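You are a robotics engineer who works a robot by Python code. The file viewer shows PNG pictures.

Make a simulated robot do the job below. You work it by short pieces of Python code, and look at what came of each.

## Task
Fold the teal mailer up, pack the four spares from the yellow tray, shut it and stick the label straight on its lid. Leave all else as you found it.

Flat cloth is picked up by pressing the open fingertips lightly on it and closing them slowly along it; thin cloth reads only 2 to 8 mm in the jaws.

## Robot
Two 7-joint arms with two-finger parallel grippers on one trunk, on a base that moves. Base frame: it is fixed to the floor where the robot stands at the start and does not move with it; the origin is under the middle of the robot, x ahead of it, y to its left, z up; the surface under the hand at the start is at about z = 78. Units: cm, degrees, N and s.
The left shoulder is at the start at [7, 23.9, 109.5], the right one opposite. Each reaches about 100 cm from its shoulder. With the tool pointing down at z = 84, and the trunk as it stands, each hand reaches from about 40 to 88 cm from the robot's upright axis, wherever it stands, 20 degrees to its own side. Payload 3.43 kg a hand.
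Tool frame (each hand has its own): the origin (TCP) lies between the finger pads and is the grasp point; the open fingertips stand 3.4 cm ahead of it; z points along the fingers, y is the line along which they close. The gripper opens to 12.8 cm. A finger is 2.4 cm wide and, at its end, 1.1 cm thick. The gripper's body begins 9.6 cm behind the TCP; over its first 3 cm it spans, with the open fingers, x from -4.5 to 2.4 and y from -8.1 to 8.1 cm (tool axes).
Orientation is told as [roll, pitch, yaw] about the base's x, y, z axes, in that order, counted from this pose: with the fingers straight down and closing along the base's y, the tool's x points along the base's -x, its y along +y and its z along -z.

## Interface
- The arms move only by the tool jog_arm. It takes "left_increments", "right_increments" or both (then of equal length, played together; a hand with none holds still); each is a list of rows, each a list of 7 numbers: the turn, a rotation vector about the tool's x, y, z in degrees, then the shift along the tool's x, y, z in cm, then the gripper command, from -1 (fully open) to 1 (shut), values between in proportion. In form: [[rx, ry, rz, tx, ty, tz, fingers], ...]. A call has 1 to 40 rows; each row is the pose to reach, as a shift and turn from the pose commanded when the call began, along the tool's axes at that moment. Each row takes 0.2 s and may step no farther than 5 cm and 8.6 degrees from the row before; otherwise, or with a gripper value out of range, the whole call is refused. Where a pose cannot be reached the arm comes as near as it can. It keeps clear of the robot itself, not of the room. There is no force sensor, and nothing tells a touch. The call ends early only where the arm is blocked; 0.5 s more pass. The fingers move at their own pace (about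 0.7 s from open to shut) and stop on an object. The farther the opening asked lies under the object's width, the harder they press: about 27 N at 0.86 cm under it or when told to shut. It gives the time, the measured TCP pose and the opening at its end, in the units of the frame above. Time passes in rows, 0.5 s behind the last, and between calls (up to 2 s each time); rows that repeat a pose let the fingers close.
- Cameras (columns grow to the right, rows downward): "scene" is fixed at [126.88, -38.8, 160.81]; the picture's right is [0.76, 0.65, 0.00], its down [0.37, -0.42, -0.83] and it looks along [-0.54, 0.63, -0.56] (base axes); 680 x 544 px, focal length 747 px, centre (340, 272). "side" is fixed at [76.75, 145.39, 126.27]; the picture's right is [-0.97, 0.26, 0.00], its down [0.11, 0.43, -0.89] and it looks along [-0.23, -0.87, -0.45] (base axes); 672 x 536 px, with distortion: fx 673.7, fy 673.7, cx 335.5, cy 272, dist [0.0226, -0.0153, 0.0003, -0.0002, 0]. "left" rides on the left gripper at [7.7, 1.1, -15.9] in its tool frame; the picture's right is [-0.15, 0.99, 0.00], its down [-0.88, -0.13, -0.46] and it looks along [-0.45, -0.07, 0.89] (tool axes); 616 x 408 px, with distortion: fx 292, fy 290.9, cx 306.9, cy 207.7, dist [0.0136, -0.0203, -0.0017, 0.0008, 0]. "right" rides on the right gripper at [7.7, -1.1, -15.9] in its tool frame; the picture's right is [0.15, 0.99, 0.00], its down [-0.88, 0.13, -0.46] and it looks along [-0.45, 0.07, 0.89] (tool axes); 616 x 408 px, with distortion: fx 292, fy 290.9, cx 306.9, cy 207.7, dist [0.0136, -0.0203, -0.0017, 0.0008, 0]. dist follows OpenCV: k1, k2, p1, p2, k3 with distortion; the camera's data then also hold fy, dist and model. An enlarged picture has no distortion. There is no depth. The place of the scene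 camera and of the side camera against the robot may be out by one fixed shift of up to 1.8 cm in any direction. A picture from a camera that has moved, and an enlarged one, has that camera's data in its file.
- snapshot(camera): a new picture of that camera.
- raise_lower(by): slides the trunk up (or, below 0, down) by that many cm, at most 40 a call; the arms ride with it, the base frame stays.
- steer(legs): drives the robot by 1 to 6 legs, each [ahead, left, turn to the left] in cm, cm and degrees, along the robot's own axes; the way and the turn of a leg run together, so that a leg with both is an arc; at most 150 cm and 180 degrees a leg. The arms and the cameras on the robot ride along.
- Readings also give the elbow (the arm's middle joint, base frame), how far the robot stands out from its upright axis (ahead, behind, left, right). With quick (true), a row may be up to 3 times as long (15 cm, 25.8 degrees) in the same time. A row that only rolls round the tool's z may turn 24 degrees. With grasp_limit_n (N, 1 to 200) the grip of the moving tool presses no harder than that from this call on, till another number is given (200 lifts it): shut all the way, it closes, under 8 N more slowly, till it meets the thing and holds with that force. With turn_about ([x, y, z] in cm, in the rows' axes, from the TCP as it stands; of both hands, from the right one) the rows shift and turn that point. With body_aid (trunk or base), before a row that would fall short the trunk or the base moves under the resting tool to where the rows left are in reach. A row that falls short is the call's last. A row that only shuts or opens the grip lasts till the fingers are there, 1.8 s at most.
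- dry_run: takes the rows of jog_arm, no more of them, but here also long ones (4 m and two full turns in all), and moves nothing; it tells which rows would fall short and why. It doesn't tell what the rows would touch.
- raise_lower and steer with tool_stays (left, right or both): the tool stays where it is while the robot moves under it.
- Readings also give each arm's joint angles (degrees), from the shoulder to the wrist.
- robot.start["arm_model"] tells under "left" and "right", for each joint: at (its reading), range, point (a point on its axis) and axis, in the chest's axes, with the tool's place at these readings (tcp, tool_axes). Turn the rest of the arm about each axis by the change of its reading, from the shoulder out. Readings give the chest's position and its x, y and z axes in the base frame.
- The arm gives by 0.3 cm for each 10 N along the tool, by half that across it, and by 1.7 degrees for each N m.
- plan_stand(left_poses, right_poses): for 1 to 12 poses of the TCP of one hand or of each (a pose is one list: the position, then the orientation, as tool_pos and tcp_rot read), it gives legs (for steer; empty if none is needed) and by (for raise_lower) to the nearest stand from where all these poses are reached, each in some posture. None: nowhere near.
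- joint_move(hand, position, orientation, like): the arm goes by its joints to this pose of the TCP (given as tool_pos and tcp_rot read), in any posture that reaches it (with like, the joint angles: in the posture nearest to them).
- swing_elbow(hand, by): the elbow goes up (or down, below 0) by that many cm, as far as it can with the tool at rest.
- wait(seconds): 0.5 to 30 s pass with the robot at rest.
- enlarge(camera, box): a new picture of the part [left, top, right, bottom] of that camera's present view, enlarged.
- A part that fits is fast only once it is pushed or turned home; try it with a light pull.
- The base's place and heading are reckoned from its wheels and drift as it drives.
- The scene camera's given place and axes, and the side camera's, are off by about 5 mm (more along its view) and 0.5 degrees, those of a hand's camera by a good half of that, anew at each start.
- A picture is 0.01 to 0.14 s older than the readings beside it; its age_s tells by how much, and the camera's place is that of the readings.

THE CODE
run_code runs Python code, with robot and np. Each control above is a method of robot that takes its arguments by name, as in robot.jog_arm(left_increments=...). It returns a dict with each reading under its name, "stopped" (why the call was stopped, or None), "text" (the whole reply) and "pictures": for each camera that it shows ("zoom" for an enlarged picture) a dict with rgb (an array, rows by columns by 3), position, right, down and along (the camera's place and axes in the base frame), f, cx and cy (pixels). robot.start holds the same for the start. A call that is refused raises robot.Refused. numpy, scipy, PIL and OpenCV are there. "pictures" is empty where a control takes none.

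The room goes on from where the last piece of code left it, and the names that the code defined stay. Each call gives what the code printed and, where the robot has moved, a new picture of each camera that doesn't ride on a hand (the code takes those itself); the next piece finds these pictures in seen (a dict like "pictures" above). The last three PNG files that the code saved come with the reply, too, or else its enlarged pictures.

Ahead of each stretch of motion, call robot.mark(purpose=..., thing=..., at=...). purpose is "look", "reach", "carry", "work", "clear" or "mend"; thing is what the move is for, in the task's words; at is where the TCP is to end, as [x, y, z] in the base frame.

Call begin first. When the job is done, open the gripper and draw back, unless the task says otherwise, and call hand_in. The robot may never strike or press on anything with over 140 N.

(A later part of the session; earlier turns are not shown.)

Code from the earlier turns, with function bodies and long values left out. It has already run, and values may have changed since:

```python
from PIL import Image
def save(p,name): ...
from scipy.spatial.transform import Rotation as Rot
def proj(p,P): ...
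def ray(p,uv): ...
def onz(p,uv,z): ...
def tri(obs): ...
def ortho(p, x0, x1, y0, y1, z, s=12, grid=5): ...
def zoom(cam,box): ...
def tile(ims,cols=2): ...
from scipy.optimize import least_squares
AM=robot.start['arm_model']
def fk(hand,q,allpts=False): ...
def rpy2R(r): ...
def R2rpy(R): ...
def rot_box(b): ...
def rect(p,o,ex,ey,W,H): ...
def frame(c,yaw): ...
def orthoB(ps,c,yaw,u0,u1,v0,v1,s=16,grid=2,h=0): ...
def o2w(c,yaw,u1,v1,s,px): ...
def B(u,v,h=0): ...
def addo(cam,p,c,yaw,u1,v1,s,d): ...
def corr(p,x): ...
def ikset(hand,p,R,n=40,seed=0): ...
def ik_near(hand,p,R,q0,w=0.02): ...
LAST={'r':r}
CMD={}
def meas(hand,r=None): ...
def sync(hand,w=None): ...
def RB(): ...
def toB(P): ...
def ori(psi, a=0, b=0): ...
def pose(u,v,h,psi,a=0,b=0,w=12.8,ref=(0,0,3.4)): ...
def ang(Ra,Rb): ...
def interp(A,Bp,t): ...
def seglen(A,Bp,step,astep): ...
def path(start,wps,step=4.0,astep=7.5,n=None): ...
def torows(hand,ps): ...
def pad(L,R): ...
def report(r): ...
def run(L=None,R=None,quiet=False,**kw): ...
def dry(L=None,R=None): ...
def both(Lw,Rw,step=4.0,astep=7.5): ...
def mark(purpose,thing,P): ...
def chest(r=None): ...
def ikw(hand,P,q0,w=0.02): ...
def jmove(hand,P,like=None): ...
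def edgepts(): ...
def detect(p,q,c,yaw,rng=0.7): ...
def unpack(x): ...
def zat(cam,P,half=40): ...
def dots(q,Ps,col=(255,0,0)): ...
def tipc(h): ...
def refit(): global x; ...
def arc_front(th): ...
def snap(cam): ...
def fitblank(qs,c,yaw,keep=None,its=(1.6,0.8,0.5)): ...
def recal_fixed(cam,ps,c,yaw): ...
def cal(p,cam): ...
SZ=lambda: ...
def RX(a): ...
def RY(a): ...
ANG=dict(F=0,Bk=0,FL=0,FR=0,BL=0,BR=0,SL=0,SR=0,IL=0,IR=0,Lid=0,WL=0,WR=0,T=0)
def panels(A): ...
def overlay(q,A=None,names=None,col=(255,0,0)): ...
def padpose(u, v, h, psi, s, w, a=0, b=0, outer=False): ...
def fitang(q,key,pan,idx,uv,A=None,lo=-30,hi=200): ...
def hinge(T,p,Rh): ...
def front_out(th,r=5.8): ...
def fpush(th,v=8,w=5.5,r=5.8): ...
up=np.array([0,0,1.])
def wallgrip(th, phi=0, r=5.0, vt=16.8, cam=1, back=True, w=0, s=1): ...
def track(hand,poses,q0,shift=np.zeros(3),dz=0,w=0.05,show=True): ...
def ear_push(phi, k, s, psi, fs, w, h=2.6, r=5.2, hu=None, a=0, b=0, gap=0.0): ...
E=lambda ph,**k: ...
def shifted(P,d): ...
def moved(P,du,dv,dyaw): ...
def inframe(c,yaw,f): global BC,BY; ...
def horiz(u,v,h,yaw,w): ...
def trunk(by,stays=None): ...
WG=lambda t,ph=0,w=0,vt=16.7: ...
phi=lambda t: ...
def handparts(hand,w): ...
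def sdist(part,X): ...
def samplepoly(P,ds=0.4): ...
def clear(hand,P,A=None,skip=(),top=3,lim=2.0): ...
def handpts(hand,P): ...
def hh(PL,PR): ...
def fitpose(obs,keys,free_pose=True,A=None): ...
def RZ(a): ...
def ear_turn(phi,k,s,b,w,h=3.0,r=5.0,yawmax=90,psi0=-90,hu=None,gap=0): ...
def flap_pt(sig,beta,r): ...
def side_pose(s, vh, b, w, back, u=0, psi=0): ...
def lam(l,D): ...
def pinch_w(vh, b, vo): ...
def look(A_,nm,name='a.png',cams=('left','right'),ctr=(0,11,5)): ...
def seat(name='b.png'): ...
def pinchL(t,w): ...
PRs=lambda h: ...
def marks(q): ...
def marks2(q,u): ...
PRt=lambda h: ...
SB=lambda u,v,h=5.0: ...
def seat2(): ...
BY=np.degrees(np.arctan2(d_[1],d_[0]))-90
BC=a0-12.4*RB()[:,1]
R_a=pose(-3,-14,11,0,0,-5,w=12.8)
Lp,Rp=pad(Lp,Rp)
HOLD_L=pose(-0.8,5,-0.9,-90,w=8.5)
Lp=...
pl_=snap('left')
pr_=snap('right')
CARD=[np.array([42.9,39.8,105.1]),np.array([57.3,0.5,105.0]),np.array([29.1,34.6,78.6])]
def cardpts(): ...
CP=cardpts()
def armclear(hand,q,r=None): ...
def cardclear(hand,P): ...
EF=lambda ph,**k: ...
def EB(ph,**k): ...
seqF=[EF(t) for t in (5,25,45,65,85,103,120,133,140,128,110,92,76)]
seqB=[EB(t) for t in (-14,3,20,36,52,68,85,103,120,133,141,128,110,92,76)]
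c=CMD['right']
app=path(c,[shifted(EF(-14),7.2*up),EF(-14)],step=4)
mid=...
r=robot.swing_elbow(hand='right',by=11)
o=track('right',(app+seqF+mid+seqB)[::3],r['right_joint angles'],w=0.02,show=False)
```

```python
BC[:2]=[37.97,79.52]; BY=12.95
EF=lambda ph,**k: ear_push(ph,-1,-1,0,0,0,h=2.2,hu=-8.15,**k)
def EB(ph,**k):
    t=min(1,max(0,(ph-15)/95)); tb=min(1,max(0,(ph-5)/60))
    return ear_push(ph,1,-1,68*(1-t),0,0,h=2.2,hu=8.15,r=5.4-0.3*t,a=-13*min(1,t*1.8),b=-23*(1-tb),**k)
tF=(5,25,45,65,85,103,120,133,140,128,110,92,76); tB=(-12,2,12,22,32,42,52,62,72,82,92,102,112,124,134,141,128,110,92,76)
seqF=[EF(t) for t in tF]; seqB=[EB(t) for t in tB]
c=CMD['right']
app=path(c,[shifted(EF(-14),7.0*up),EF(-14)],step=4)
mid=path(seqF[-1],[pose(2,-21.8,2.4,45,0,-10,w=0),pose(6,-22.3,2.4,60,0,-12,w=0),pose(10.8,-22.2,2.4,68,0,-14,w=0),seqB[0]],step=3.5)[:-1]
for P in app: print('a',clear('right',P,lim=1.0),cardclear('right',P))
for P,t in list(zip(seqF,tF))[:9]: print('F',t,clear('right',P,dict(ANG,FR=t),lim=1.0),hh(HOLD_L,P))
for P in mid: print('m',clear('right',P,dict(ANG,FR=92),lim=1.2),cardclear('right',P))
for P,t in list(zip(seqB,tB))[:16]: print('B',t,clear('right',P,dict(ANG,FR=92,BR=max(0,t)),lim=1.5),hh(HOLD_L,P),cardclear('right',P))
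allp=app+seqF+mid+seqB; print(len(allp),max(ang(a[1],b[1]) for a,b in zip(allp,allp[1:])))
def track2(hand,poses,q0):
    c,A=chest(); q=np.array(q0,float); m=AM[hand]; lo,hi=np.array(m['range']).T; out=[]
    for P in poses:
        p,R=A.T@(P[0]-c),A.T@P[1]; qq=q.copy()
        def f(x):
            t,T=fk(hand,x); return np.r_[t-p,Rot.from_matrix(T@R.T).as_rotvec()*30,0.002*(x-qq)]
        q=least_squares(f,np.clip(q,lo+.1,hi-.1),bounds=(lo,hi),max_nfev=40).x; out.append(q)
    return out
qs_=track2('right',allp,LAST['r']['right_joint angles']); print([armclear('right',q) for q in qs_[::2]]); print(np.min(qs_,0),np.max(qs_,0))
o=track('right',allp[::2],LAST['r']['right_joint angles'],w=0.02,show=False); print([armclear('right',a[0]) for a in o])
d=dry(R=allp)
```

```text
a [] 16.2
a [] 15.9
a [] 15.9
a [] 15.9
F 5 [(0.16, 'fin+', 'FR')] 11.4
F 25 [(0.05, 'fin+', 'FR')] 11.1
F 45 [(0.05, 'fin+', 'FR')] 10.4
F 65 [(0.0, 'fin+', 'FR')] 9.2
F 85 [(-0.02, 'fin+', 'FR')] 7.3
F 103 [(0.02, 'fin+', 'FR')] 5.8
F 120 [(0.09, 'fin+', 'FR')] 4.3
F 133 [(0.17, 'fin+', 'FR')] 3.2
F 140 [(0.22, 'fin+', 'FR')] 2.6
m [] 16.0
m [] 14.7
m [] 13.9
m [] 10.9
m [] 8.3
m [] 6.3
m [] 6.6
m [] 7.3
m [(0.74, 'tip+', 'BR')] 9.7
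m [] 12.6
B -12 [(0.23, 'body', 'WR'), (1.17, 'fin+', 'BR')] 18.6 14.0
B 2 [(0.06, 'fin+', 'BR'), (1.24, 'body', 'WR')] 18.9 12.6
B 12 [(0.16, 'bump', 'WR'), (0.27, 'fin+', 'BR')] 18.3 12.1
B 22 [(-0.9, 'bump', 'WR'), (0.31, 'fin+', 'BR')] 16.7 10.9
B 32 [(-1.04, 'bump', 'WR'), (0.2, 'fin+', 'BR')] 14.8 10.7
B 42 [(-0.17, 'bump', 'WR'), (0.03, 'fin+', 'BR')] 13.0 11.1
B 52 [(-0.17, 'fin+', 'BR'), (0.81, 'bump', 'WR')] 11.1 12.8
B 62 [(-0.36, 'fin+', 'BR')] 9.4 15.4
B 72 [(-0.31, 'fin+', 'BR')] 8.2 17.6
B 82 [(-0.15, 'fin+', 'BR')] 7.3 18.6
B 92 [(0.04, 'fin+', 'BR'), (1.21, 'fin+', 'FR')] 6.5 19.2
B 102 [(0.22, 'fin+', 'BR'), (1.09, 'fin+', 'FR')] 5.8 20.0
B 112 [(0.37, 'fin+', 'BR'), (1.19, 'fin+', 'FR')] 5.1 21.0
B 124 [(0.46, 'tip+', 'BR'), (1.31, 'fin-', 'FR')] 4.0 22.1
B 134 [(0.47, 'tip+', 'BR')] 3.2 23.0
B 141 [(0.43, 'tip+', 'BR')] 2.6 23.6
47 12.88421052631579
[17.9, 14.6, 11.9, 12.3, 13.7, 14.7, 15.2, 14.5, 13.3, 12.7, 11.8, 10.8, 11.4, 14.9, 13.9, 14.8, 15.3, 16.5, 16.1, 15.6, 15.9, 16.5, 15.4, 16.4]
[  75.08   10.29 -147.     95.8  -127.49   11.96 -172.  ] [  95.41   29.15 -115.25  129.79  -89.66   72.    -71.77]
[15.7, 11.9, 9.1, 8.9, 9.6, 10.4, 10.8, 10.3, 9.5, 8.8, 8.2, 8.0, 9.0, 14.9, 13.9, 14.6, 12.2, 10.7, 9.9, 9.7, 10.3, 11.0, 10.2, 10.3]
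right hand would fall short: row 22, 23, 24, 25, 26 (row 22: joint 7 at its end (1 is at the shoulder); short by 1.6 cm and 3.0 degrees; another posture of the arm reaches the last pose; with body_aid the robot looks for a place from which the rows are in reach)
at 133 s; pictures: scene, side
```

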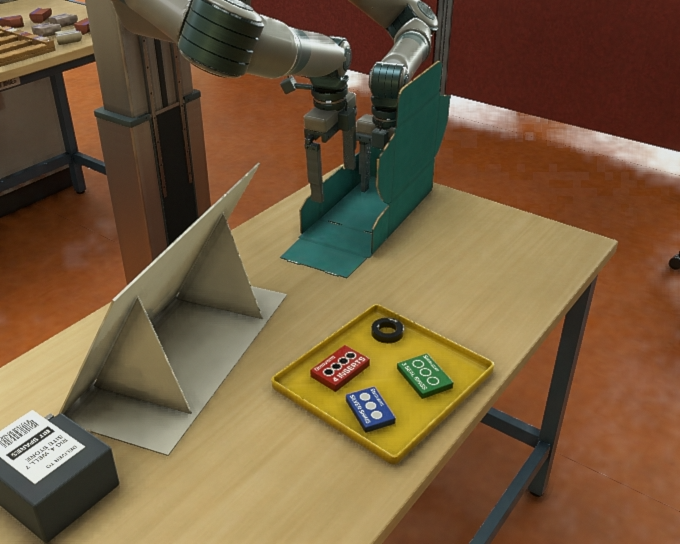

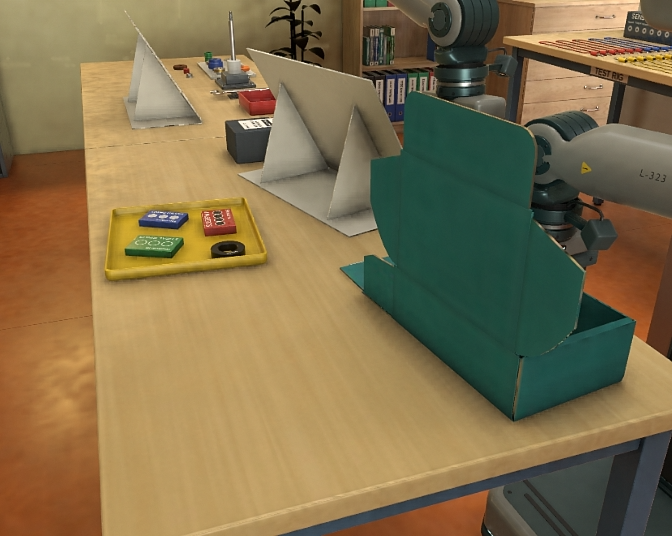

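```python
EF=lambda ph,**k: ear_push(ph,-1,-1,0,1,5,h=2.2,hu=-8.15,**k)
def EB(ph):
    t=min(1,max(0,(ph-20)/70)); return ear_push(ph,1,-1,0,1,12.8-7.8*t,h=2.4,hu=8.15,r=6.4-1.2*min(1,max(0,(ph-25)/50)),a=-11*min(1,max(0,(ph-10)/70)),b=-7*(1-t))
tF=(5,25,45,65,85,103,120,133,140,128,110,92,76); tB=(-8,4,16,29,43,58,74,90,106,121,133,141,128,110,92,76)
seqF=[EF(t) for t in tF]; seqB=[EB(t) for t in tB]
app=path(c,[shifted(EF(-14),7.0*up),EF(-14)],step=4)
FI=lambda u,v,b,w: pose(u,v,2.4,0,0,b,w=w,ref=(0,w/2+0.55,3.4))
mid=path(seqF[-1],[FI(1,-20.5,-1,9),FI(5,-21.6,-2,10.5),FI(10.3,-21.6,-3,11.5),seqB[0]],step=3.2)[:-1]
for P,t in list(zip(seqF,tF))[:9]: print('F',t,clear('right',P,dict(ANG,FR=t),lim=1.0),hh(HOLD_L,P))
for P in mid: print('m',clear('right',P,dict(ANG,FR=92),lim=1.5),cardclear('right',P))
for P,t in list(zip(seqB,tB))[:12]: print('B',t,clear('right',P,dict(ANG,FR=92,BR=max(0,t)),lim=1.5),hh(HOLD_L,P),cardclear('right',P))
allp=app+seqF+mid+seqB; print(len(allp),max(ang(a[1],b[1]) for a,b in zip(allp,allp[1:])),max(np.linalg.norm(a[0]-b[0]) for a,b in zip(allp,allp[1:])))
qs_=track2('right',allp,LAST['r']['right_joint angles']); print([armclear('right',q) for q in qs_[::2]])
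o=track('right',allp[::2],LAST['r']['right_joint angles'],w=0.02,show=False); print([armclear('right',a[0]) for a in o])
d=dry(R=allp)
```

```text
F 5 [(0.16, 'fin+', 'FR')] 14.3
F 25 [(0.07, 'fin+', 'FR')] 13.9
F 45 [(0.04, 'fin+', 'FR')] 13.2
F 65 [(0.03, 'fin+', 'FR')] 11.8
F 85 [(0.01, 'fin+', 'FR')] 9.9
F 103 [(0.06, 'fin+', 'FR')] 8.4
F 120 [(0.12, 'fin+', 'FR')] 7.0
F 133 [(0.19, 'fin+', 'FR')] 6.0
F 140 [(0.23, 'fin+', 'FR')] 5.4
m [] 12.5
m [] 10.3
m [] 8.6
m [] 9.4
m [(0.75, 'fin+', 'BR')] 8.7
m [(0.9, 'fin+', 'BR')] 9.1
B -8 [(1.03, 'body', 'WR'), (1.26, 'fin+', 'BR')] 20.7 10.5
B 4 [(0.34, 'fin+', 'BR'), (0.58, 'blk+', 'WR')] 20.5 9.6
B 16 [(0.34, 'fin+', 'BR'), (0.66, 'blk+', 'WR')] 20.1 9.1
B 29 [(0.21, 'fin+', 'BR'), (0.47, 'body', 'WR')] 19.3 9.8
B 43 [(0.12, 'fin+', 'BR'), (1.34, 'tip-', 'IR')] 17.5 10.6
B 58 [(-0.0, 'fin+', 'BR')] 15.1 12.1
B 74 [(-0.0, 'fin+', 'BR')] 12.2 14.2
B 90 [(0.02, 'fin+', 'BR')] 9.3 16.9
B 106 [(0.26, 'fin+', 'BR'), (1.44, 'fin+', 'FR')] 8.1 18.1
B 121 [(0.49, 'fin+', 'BR')] 6.9 19.3
B 133 [(0.48, 'tip+', 'BR')] 6.0 20.3
B 141 [(0.46, 'tip+', 'BR')] 5.3 20.9
40 4.126740401265797 3.3644773582885286
[17.9, 16.2, 11.3, 11.2, 12.0, 13.4, 14.1, 14.0, 13.1, 11.6, 10.0, 10.9, 11.9, 10.4, 9.8, 11.2, 12.6, 13.4, 13.2, 12.3]
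[15.7, 14.0, 9.4, 8.6, 8.5, 9.3, 9.9, 9.9, 9.3, 8.4, 7.2, 8.2, 8.7, 7.5, 6.8, 7.9, 9.3, 10.1, 10.1, 9.3]
every row is in reach
at 133 s; pictures: scene, side
```

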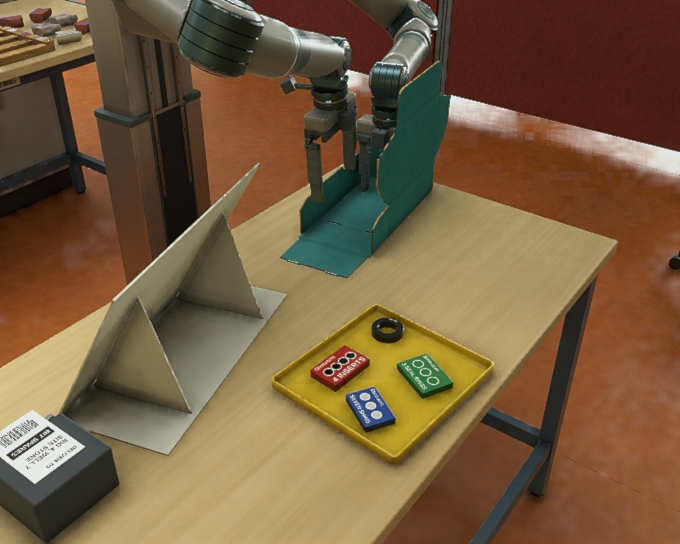

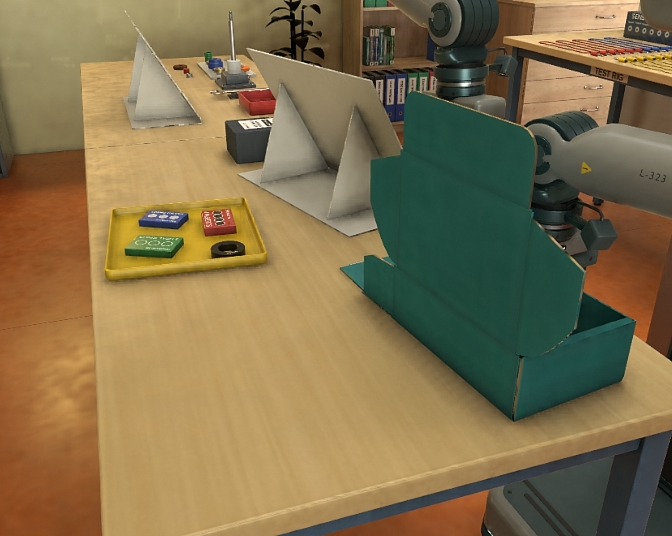

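```python
import inspect
def show(P):
    p,R,w=P; return toB(p+3.4*R[:,2]).round(1), (RB().T@R[:,2]).round(2), (RB().T@R[:,1]).round(2), round(w,1)
for i,P in enumerate(allp): print(i,*show(P),clear('right',P,skip=('FR','BR'),top=2,lim=1.2),hh(CMD['left'],P))
from PIL import Image
q1=snap('scene'); q2=snap('side')
Image.fromarray(tile([overlay(q1),overlay(q2)])).save('a.png')
Image.fromarray(tile([snap('left')['rgb'],snap('right')['rgb']])).save('b.png')
```

```text
0 [ -5.7 -16.2  10.4] [-0.    0.06 -1.  ] [-0.    1.    0.06] 10.1 [] 9.5
1 [ -8.4 -18.2   9.8] [-0.    0.03 -1.  ] [-0.    1.    0.03] 7.5 [] 11.7
2 [-10.8 -20.1   8.9] [ 0.  0. -1.] [0. 1. 0.] 5.0 [] 13.9
3 [-10.8 -20.1   5.6] [ 0.  0. -1.] [0. 1. 0.] 5.0 [] 13.9
4 [-10.8 -20.1   2.2] [ 0.  0. -1.] [0. 1. 0.] 5.0 [] 14.3
5 [ -9.1 -20.7   2.2] [ 0.  0. -1.] [0. 1. 0.] 5 [] 14.3
6 [ -7.4 -20.8   2.2] [ 0.  0. -1.] [0. 1. 0.] 5 [] 13.9
7 [ -5.6 -20.2   2.2] [ 0.  0. -1.] [0. 1. 0.] 5 [] 13.2
8 [ -4.  -18.8   2.2] [ 0.  0. -1.] [0. 1. 0.] 5 [] 11.8
9 [ -3.1 -16.9   2.2] [ 0.  0. -1.] [0. 1. 0.] 5 [] 9.9
10 [ -2.8 -15.4   2.2] [ 0.  0. -1.] [0. 1. 0.] 5 [] 8.4
11 [ -2.9 -14.    2.2] [ 0.  0. -1.] [0. 1. 0.] 5 [] 7.0
12 [ -3.3 -13.    2.2] [ 0.  0. -1.] [0. 1. 0.] 5 [] 6.0
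13 [ -3.6 -12.4   2.2] [ 0.  0. -1.] [0. 1. 0.] 5 [] 5.4
14 [ -3.1 -13.4   2.2] [ 0.  0. -1.] [0. 1. 0.] 5 [] 6.4
15 [ -2.8 -14.8   2.2] [ 0.  0. -1.] [0. 1. 0.] 5 [] 7.8
16 [ -2.9 -16.2   2.2] [ 0.  0. -1.] [0. 1. 0.] 5 [] 9.2
17 [ -3.4 -17.8   2.2] [ 0.  0. -1.] [0. 1. 0.] 5 [] 10.8
18 [ -1.9 -20.4   2.2] [ 0.    0.01 -1.  ] [-0.    1.    0.01] 6.3 [] 13.5
19 [ -0.4 -23.    2.3] [ 0.    0.01 -1.  ] [-0.    1.    0.01] 7.7 [] 16.2
20 [  1.1 -25.6   2.3] [ 0.    0.02 -1.  ] [0.   1.   0.02] 9.0 [] 18.8
21 [  3.8 -26.8   2.2] [ 0.    0.03 -1.  ] [0.   1.   0.03] 10.0 [] 20.2
22 [  6.6 -27.5   2.2] [ 0.    0.04 -1.  ] [0.   1.   0.04] 10.8 [] 21.3
23 [  9.6 -27.8   2.1] [ 0.    0.05 -1.  ] [0.   1.   0.05] 11.4 [] 22.4
24 [ 10.4 -25.4   1.6] [ 0.    0.12 -0.99] [-0.    0.99  0.12] 12.8 [(1.03, 'body', 'WR')] 20.7
25 [  9.1 -25.7   1.6] [ 0.    0.12 -0.99] [-0.    0.99  0.12] 12.8 [(0.58, 'blk+', 'WR')] 20.5
26 [  7.8 -25.8   1.6] [ 0.02  0.12 -0.99] [-0.    0.99  0.12] 12.8 [(0.66, 'blk+', 'WR')] 20.1
27 [  6.5 -25.    1.7] [ 0.05  0.11 -0.99] [-0.    0.99  0.11] 11.8 [(0.47, 'body', 'WR')] 19.3
28 [  5.2 -23.4   1.9] [ 0.09  0.08 -0.99] [-0.    1.    0.08] 10.2 [] 17.5
29 [  4.1 -21.4   2.1] [ 0.13  0.06 -0.99] [0.   1.   0.06] 8.6 [] 15.1
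30 [  3.5 -18.9   2.3] [ 0.17  0.03 -0.98] [0.   1.   0.03] 6.8 [] 12.2
31 [  2.9 -16.3   2.4] [ 0.19 -0.   -0.98] [0. 1. 0.] 5.0 [] 9.3
32 [  2.8 -15.1   2.4] [ 0.19 -0.   -0.98] [0. 1. 0.] 5.0 [] 8.1
33 [  3.  -13.9   2.4] [ 0.19 -0.   -0.98] [0. 1. 0.] 5.0 [] 6.9
34 [  3.3 -13.    2.4] [ 0.19 -0.   -0.98] [0. 1. 0.] 5.0 [] 6.0
35 [  3.7 -12.3   2.4] [ 0.19 -0.   -0.98] [0. 1. 0.] 5.0 [] 5.3
36 [  3.1 -13.4   2.4] [ 0.19 -0.   -0.98] [0. 1. 0.] 5.0 [] 6.4
37 [  2.8 -14.8   2.4] [ 0.19 -0.   -0.98] [0. 1. 0.] 5.0 [] 7.8
38 [  2.9 -16.2   2.4] [ 0.19 -0.   -0.98] [0. 1. 0.] 5.0 [] 9.2
39 [  3.4 -18.6   2.3] [ 0.18  0.02 -0.98] [-0.    1.    0.02] 6.6 [] 11.9
at 133 s; pictures: a.png, b.png
```

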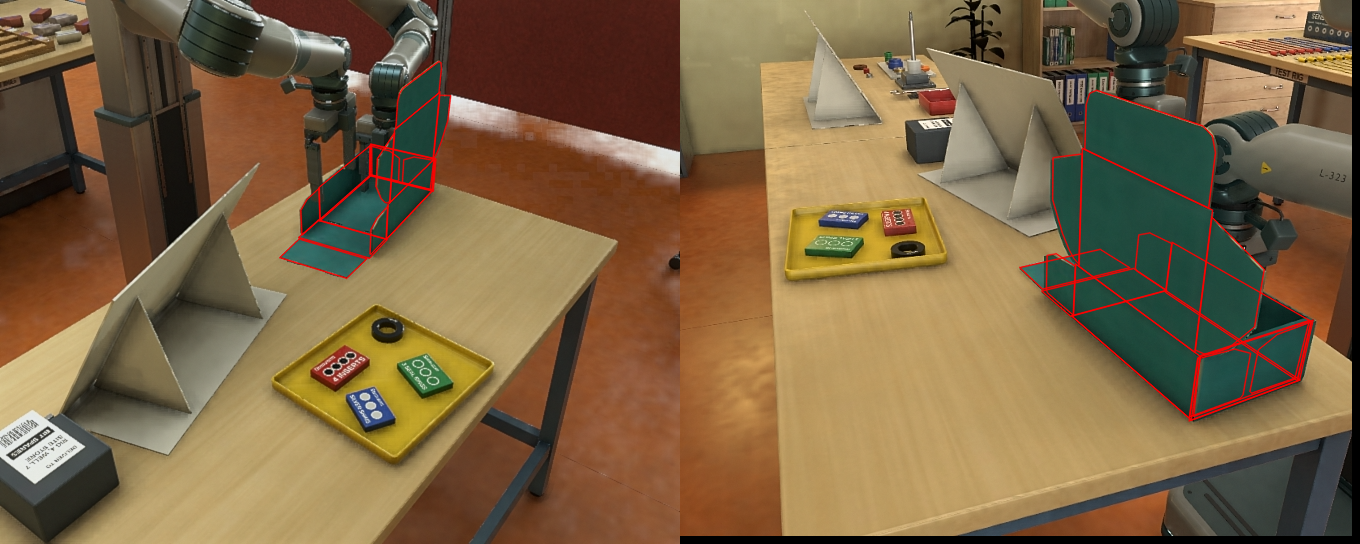

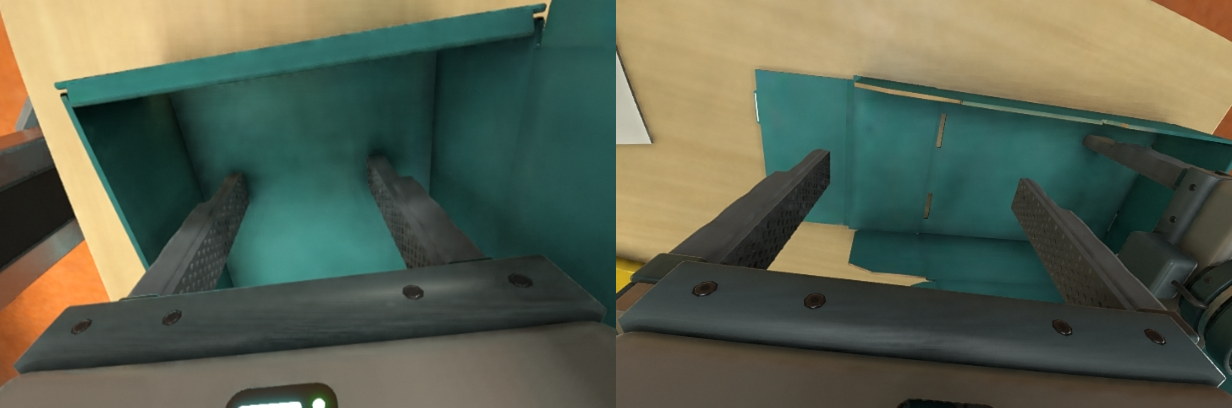

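```python
mark('work','front right ear of the mailer',seqF[-1])
r=run(R=app+seqF)
print(armclear('right',r['right_joint angles']))
ANG['FR']=91
Image.fromarray(snap('right')['rgb']).save('b.png')
```

```text
left tip [-0.67  4.94 -0.06] err [0.2  0.03 0.84] rot err [ 0.   -0.1  -0.04] w 8.5 q [45, 36, -78, 113, 50, -89, -11] elb [-10.  37.  30.]
right tip [ -3.63 -17.61   2.12] err [-0.24  0.18 -0.08] rot err [0.   0.   0.15] w 4.99 q [78, 22, -120, 114, -116, 64, -85] elb [ -4. -47.  45.]
t 136.6 stopped None chest [-6.26, 63.31, 133.62]
12.6
at 137 s; pictures: scene, side, b.png
```

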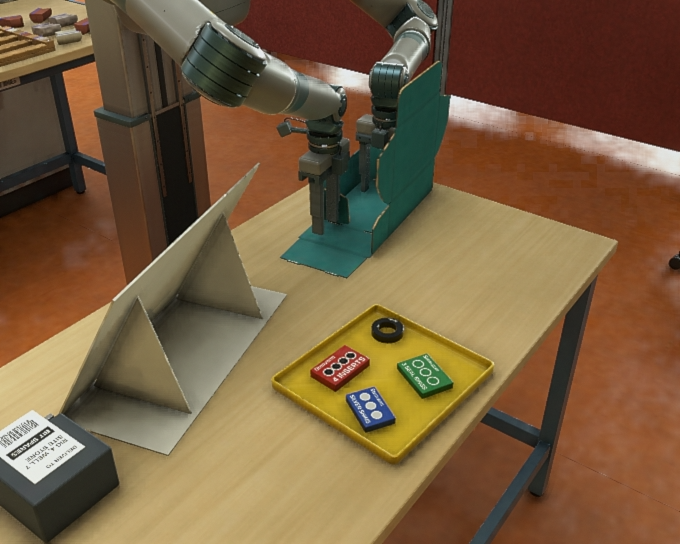

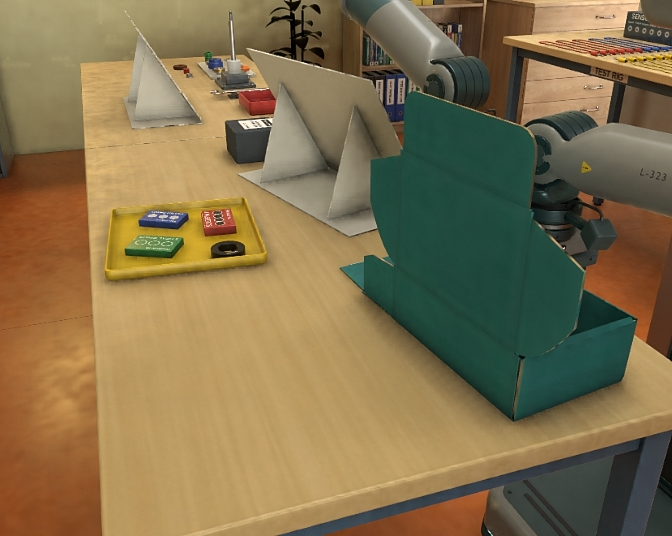

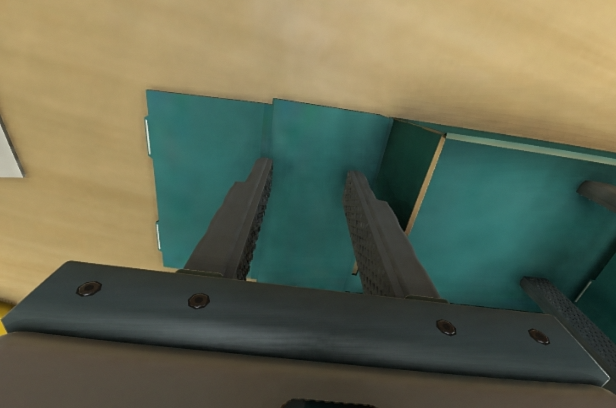

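```python
qr=snap('right'); ql=snap('left'); q1=zat('scene',B(0,-12,6),110); q2=zat('side',B(0,0,8),200)
Image.fromarray(tile([overlay(qr),overlay(ql)])).save('b.png')
Image.fromarray(tile([overlay(q1),overlay(q2)])).save('a.png')
```

```text
at 137 s; pictures: b.png, a.png
```

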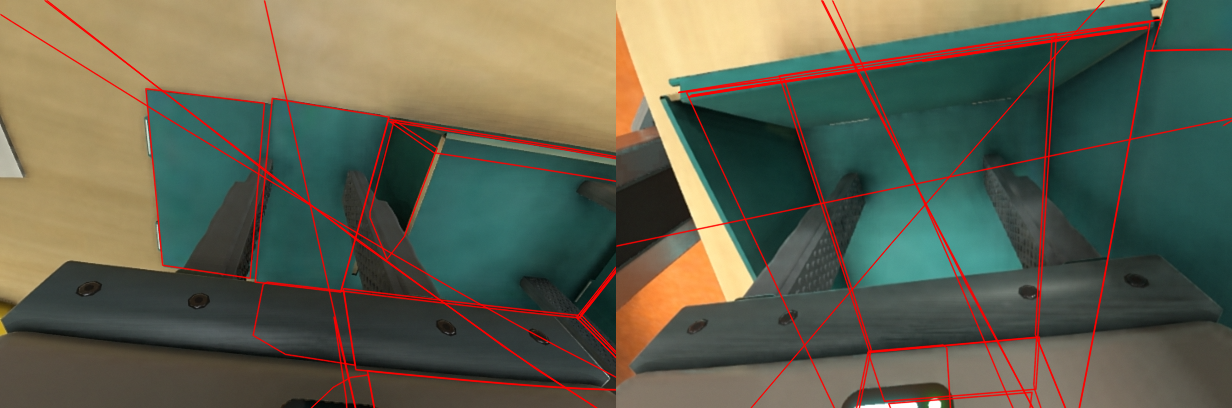

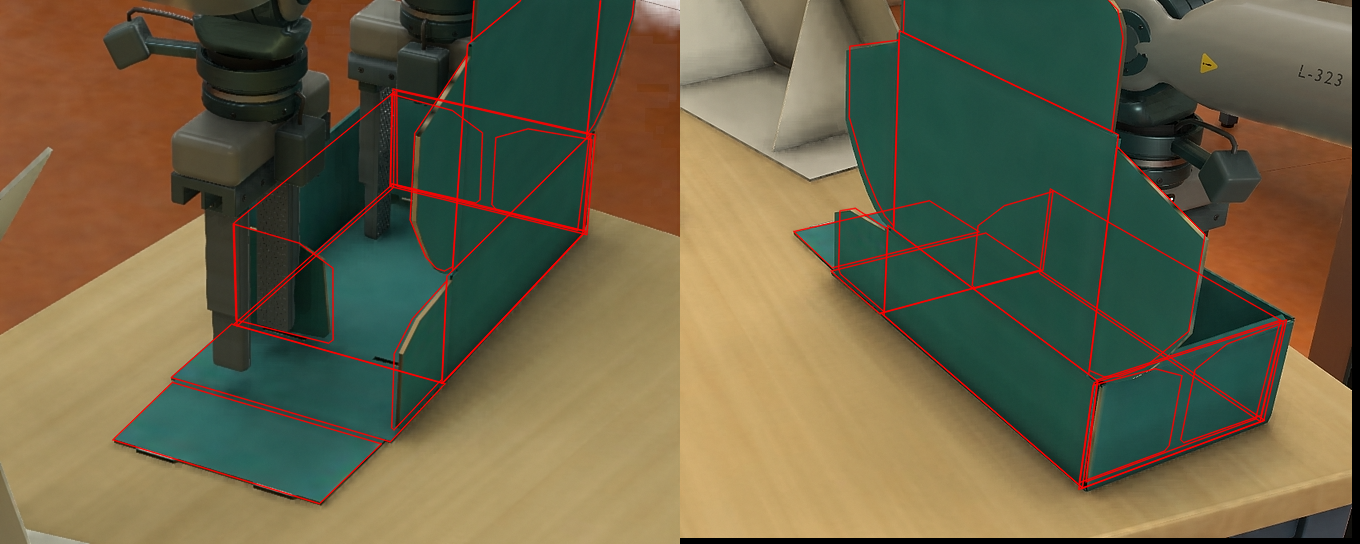

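```python
z1=zoom('left',[20,0,320,200]); z2=zoom('left',[300,0,600,200])
Image.fromarray(tile([z1['rgb'],z2['rgb']])).save('b.png')
q1=zat('scene',B(0,10,3),50); q2=zat('side',B(0,12,5),90)
Image.fromarray(tile([q1['rgb'],q2['rgb']])).save('a.png')
Image.fromarray(tile([ql['rgb'],zoom('right',[316,80,616,280])['rgb']])).save('c.png')
```

```text
at 137 s; pictures: b.png, a.png, c.png
```

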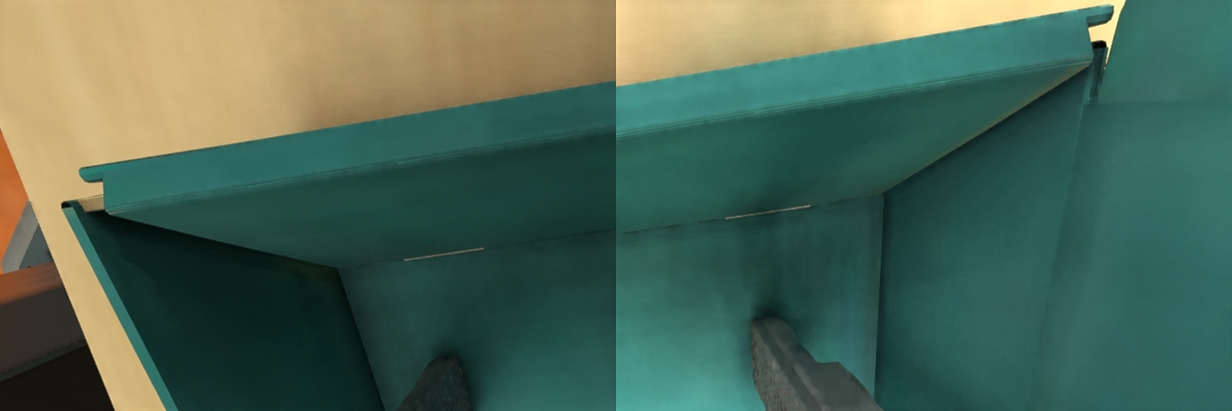

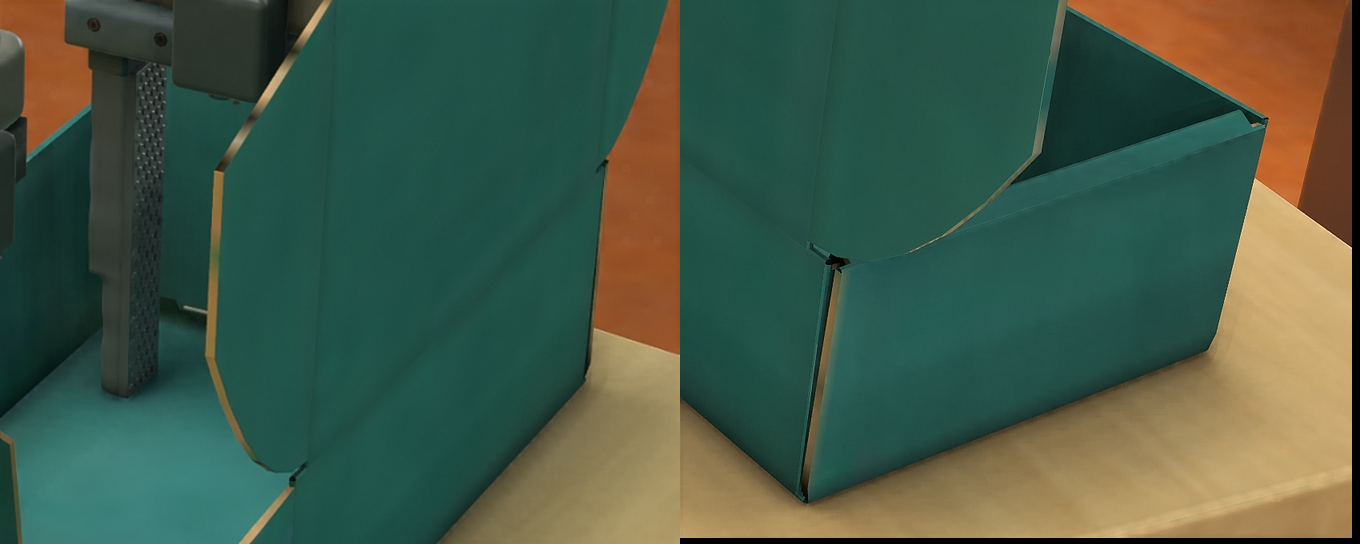

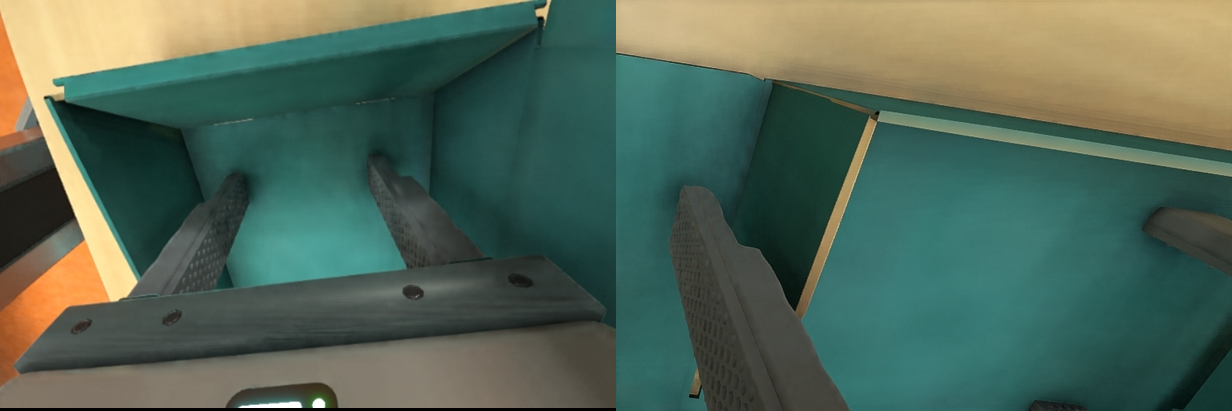

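```python
ql=snap('left'); qr=snap('right')
print(fitang(qr,'F','F',1,np.array([445,133]),lo=70,hi=100), fitang(ql,'F','F',2,np.array([46,98]),lo=70,hi=100))
print(fitang(ql,'IL','IL',1,np.array([184,129]),lo=100,hi=185), fitang(ql,'IL','IL',2,np.array([431,93]),lo=100,hi=185))
seqB2=[]
for i,P in enumerate(seqB):
    d=0.7*np.clip((i-3)/8,0,1)
    seqB2.append(shifted(P,-d*up))
ANG['F']=84
for i,P in enumerate(mid+seqB2): print(i,*show(P),clear('right',P,skip=('BR',),top=2,lim=1.2),hh(CMD['left'],P))
```

```text
(np.float64(4.727436160248495), np.float64(82.0)) (np.float64(2.274379900290795), np.float64(81.5))
(np.float64(0.5765294462645896), np.float64(159.5)) (np.float64(0.12591935684087813), np.float64(160.0))
0 [ -1.9 -20.4   2.2] [ 0.    0.01 -1.  ] [-0.    1.    0.01] 6.3 [] 13.5
1 [ -0.4 -23.    2.3] [ 0.    0.01 -1.  ] [-0.    1.    0.01] 7.7 [] 16.2
2 [  1.1 -25.6   2.3] [ 0.    0.02 -1.  ] [0.   1.   0.02] 9.0 [] 18.8
3 [  3.8 -26.8   2.2] [ 0.    0.03 -1.  ] [0.   1.   0.03] 10.0 [] 20.2
4 [  6.6 -27.5   2.2] [ 0.    0.04 -1.  ] [0.   1.   0.04] 10.8 [] 21.3
5 [  9.6 -27.8   2.1] [ 0.    0.05 -1.  ] [0.   1.   0.05] 11.4 [] 22.4
6 [ 10.4 -25.4   1.6] [ 0.    0.12 -0.99] [-0.    0.99  0.12] 12.8 [(1.03, 'body', 'WR')] 20.7
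7 [  9.1 -25.7   1.6] [ 0.    0.12 -0.99] [-0.    0.99  0.12] 12.8 [(0.58, 'blk+', 'WR')] 20.5
8 [  7.8 -25.8   1.6] [ 0.02  0.12 -0.99] [-0.    0.99  0.12] 12.8 [(0.66, 'blk+', 'WR')] 20.1
9 [  6.5 -25.    1.7] [ 0.05  0.11 -0.99] [-0.    0.99  0.11] 11.8 [(0.47, 'body', 'WR')] 19.3
10 [  5.2 -23.4   1.8] [ 0.09  0.08 -0.99] [-0.    1.    0.08] 10.2 [] 17.5
11 [  4.1 -21.4   2. ] [ 0.13  0.06 -0.99] [0.   1.   0.06] 8.6 [] 15.1
12 [  3.5 -18.9   2. ] [ 0.17  0.03 -0.98] [0.   1.   0.03] 6.8 [] 12.2
13 [  2.9 -16.3   2.1] [ 0.19 -0.   -0.98] [0. 1. 0.] 5.0 [] 9.3
14 [  2.8 -15.1   2. ] [ 0.19 -0.   -0.98] [0. 1. 0.] 5.0 [] 8.1
15 [  3.  -13.9   1.9] [ 0.19 -0.   -0.98] [0. 1. 0.] 5.0 [] 6.9
16 [  3.3 -13.    1.8] [ 0.19 -0.   -0.98] [0. 1. 0.] 5.0 [] 6.0
17 [  3.7 -12.3   1.7] [ 0.19 -0.   -0.98] [0. 1. 0.] 5.0 [] 5.3
18 [  3.1 -13.4   1.7] [ 0.19 -0.   -0.98] [0. 1. 0.] 5.0 [] 6.4
19 [  2.8 -14.8   1.7] [ 0.19 -0.   -0.98] [0. 1. 0.] 5.0 [] 7.8
20 [  2.9 -16.2   1.7] [ 0.19 -0.   -0.98] [0. 1. 0.] 5.0 [] 9.2
21 [  3.4 -18.6   1.6] [ 0.18  0.02 -0.98] [-0.    1.    0.02] 6.6 [] 11.9
at 137 s; pictures: none, as the robot has not moved
```

```python
ANG['F']=82; ANG['IL']=160
```

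```text
at 137 s; pictures: none, as the robot has not moved
```

```python
qs=track2('right',mid+seqB2,LAST['r']['right_joint angles'])
cl=[armclear('right',q) for q in qs]; print(cl, [cardclear('right',P) for P in mid+seqB2])
if min(cl)>=7.0:
    mark('work','back right ear of the mailer',seqB2[-1])
    r=run(R=mid+seqB2)
    print(armclear('right',r['right_joint angles']))
    ANG['BR']=91
    qr=snap('right'); ql=snap('left'); q1=zat('scene',B(0,-12,6),110); q2=zat('side',B(0,0,8),200)
    Image.fromarray(tile([overlay(qr,names=['base','F','Bk','FR','BR','SR','IR']),overlay(ql,names=['base','F','SL','IL'])])).save('b.png')
    Image.fromarray(tile([overlay(q1),overlay(q2)])).save('a.png')
```

```text
[11.8, 10.9, 10.1, 10.2, 11.0, 12.2, 11.9, 11.3, 10.4, 9.8, 9.8, 10.3, 11.1, 12.1, 12.4, 12.8, 13.1, 13.3, 12.9, 12.4, 12.0, 10.9] [12.5, 10.3, 8.6, 9.4, 8.7, 9.1, 10.5, 9.6, 9.1, 9.8, 10.6, 12.2, 14.3, 17.0, 18.1, 19.3, 20.4, 21.0, 19.9, 18.5, 17.2, 14.7]
left tip [-0.61  4.77 -0.08] err [ 0.26 -0.15  0.82] rot err [ 0.1  -0.1   0.06] w 8.51 q [45, 36, -78, 113, 51, -89, -11] elb [-10.  37.  30.]
right tip [  3.44 -18.53   1.56] err [ 0.04  0.03 -0.05] rot err [ 0.17 -0.23  0.04] w 6.6 q [78, 24, -120, 110, -127, 62, -84] elb [ -4. -49.  45.]
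t 141.7 stopped None chest [-6.28, 63.23, 133.44]
11.3
at 142 s; pictures: scene, side, b.png, a.png
```

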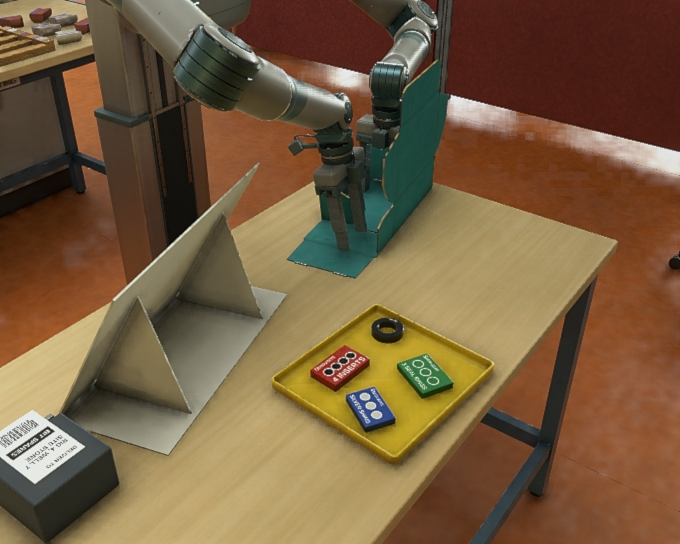

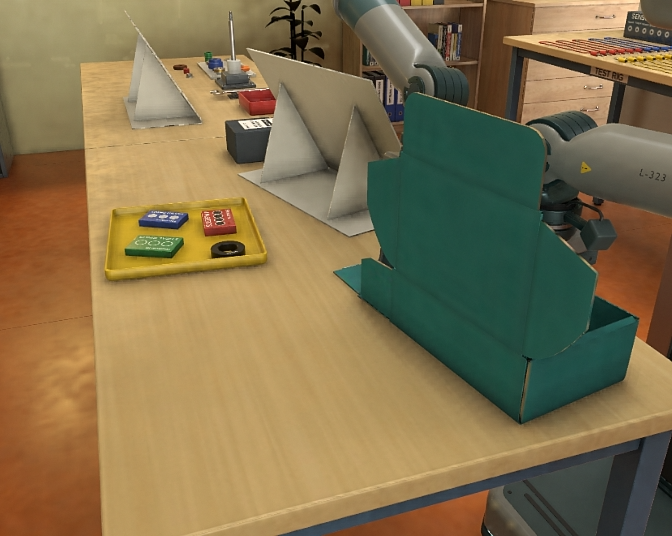

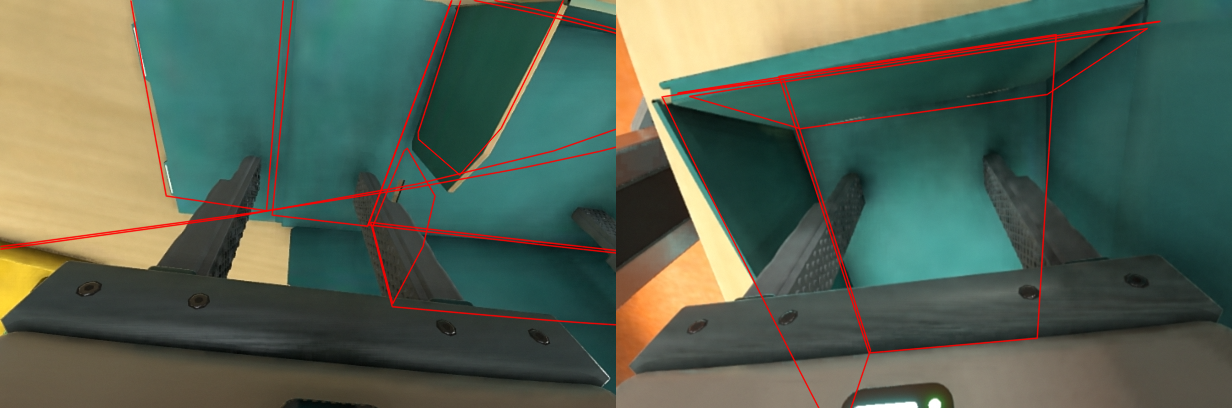

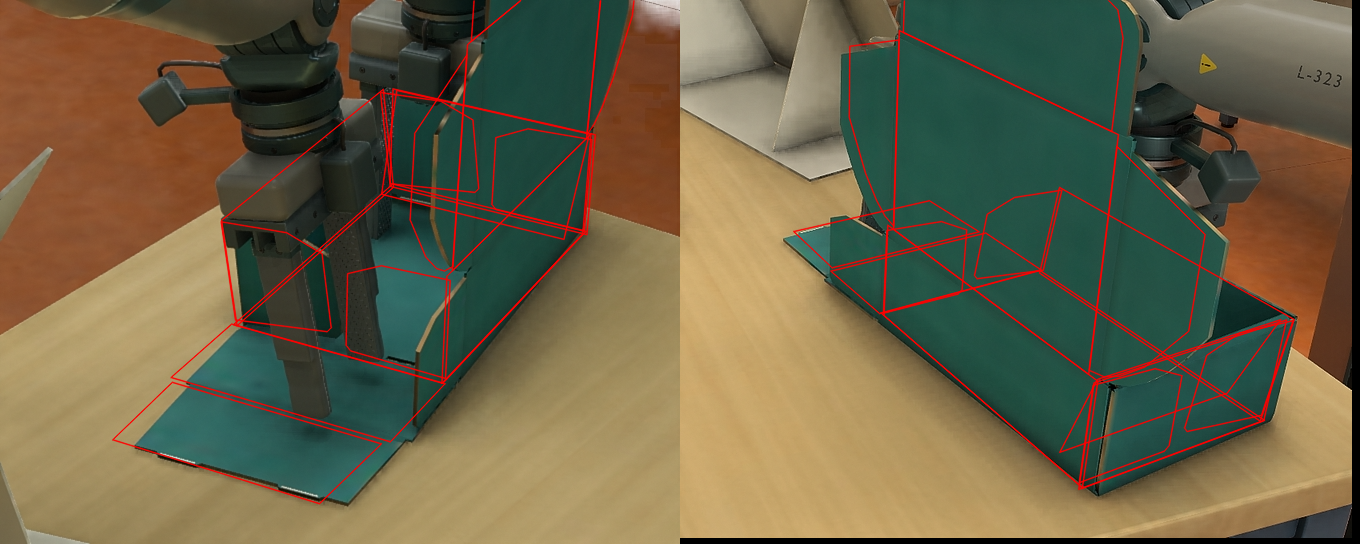

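```python
ANG['BR']=0
qr=snap('right'); ql=snap('left'); q1=zat('scene',B(0,-16,4),70); q2=zat('side',B(5,0,8),200); q3=zat('scene',B(5,-16,14),90)
Image.fromarray(tile([qr['rgb'],ql['rgb']])).save('b.png')
Image.fromarray(tile([q1['rgb'],q2['rgb']])).save('a.png')
Image.fromarray(tile([q3['rgb']],1)).save('c.png')
```

```text
at 142 s; pictures: b.png, a.png, c.png
```

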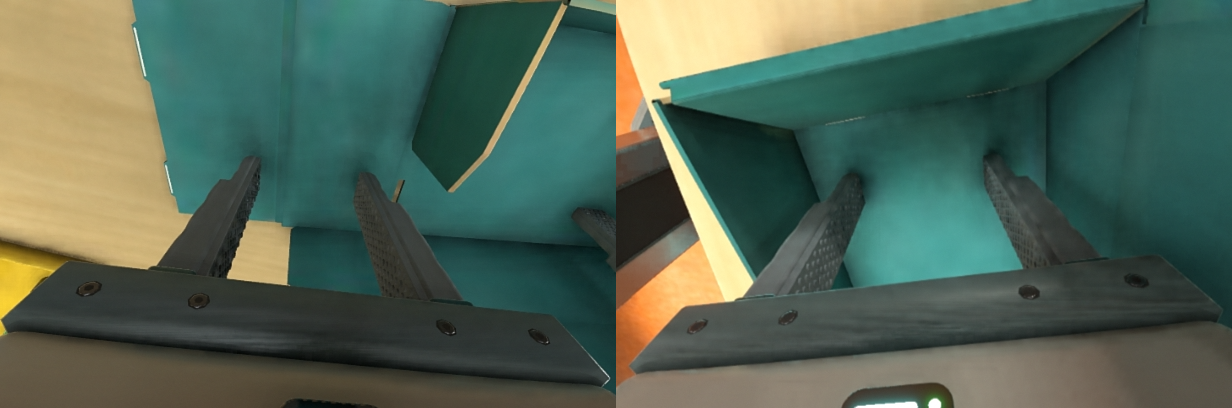

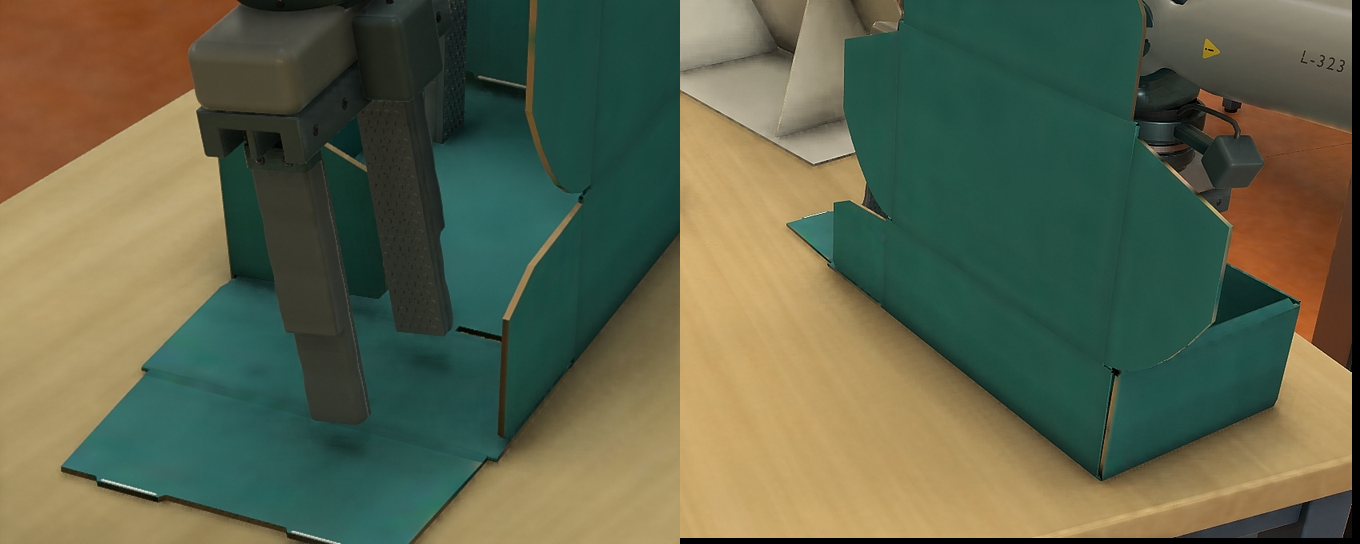

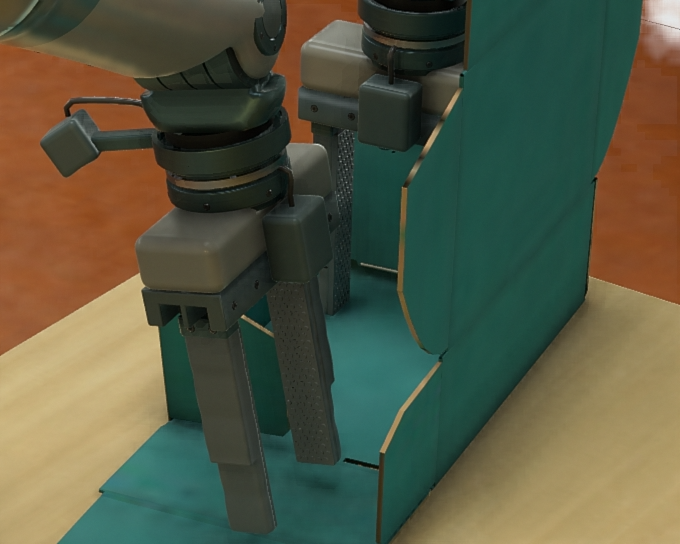

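```python
obs=[(q1,'IR',1,(62,468)),(q1,'SR',1,(142,367)),(q1,'SR',2,(497,459)),(qr,'IR',2,(179,212)),(qr,'SR',2,(289,226)),(q2,'IR',2,(787-680,222)),(q2,None,(8.3,12.7,-0.15),(1101-680,479))]
y=fitpose(obs,[])
c0=BC[:2]+y[:2]; 
xx=fitblank([q1,qr],c0,BY+y[2],keep=lambda k,pt: pt[1]<-13 and abs(pt[0])<8.5,its=(0.6,0.4))
print(c0,BY+y[2])
```

```text
[-0.09  0.53  3.02] [-0.04 -0.12  0.   -0.11  0.01 -0.13  0.16  0.   -0.58 -0.02 -0.05  0.14  0.12  0.21]
fit [38.19 80.03 15.35] 29 0.043
[37.88 80.05] 15.968988394946606
at 142 s; pictures: none, as the robot has not moved
```

```python
obs=[(q1,'IR',1,(62,468)),(q1,'SR',1,(142,367)),(q1,'SR',2,(497,459)),(qr,'IR',2,(179,212)),(qr,'SR',2,(289,226)),(q2,None,(8.3,12.7,-0.15),(1101-680,479)),
     (ql,'IL',1,(182,130)),(ql,'IL',2,(430,80)),(ql,'F',2,(38,102)),(q2,'WL',5,(1230-680,226)),(q2,'WR',5,(846-680,39)),(q3,'WR',5,(404,188)),(q3,'WR',4,(401,285)),(q1,'BR',3,(507,320))]
y=fitpose(obs,['IL','F','Bk','Lid','WR','WL','BR'])
BC_old,BY_old=BC.copy(),BY
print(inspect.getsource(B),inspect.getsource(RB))
```

```text
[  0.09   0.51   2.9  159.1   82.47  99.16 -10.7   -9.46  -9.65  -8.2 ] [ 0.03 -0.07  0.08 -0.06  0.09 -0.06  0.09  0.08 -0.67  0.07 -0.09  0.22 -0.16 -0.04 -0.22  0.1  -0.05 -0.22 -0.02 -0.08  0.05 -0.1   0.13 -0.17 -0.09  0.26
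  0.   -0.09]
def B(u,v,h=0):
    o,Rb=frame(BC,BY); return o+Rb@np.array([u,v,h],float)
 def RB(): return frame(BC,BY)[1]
at 142 s; pictures: none, as the robot has not moved
```

```python
BC=BC_old+[0.15,0.5,0]; BY=BY_old+2.6
ANG['IL']=159
Image.fromarray(tile([overlay(qr,names=['base','F','Bk','FR','BR','SR','IR']),overlay(ql,names=['base','F','SL','IL','Bk'])])).save('b.png')
Image.fromarray(tile([overlay(q1),overlay(q2)])).save('a.png')
q4=zat('scene',B(5,0,16),150); q5=zat('side',B(8,0,24),160)
Image.fromarray(tile([overlay(q4),overlay(q5)])).save('c.png')
```

```text
at 142 s; pictures: b.png, a.png, c.png
```

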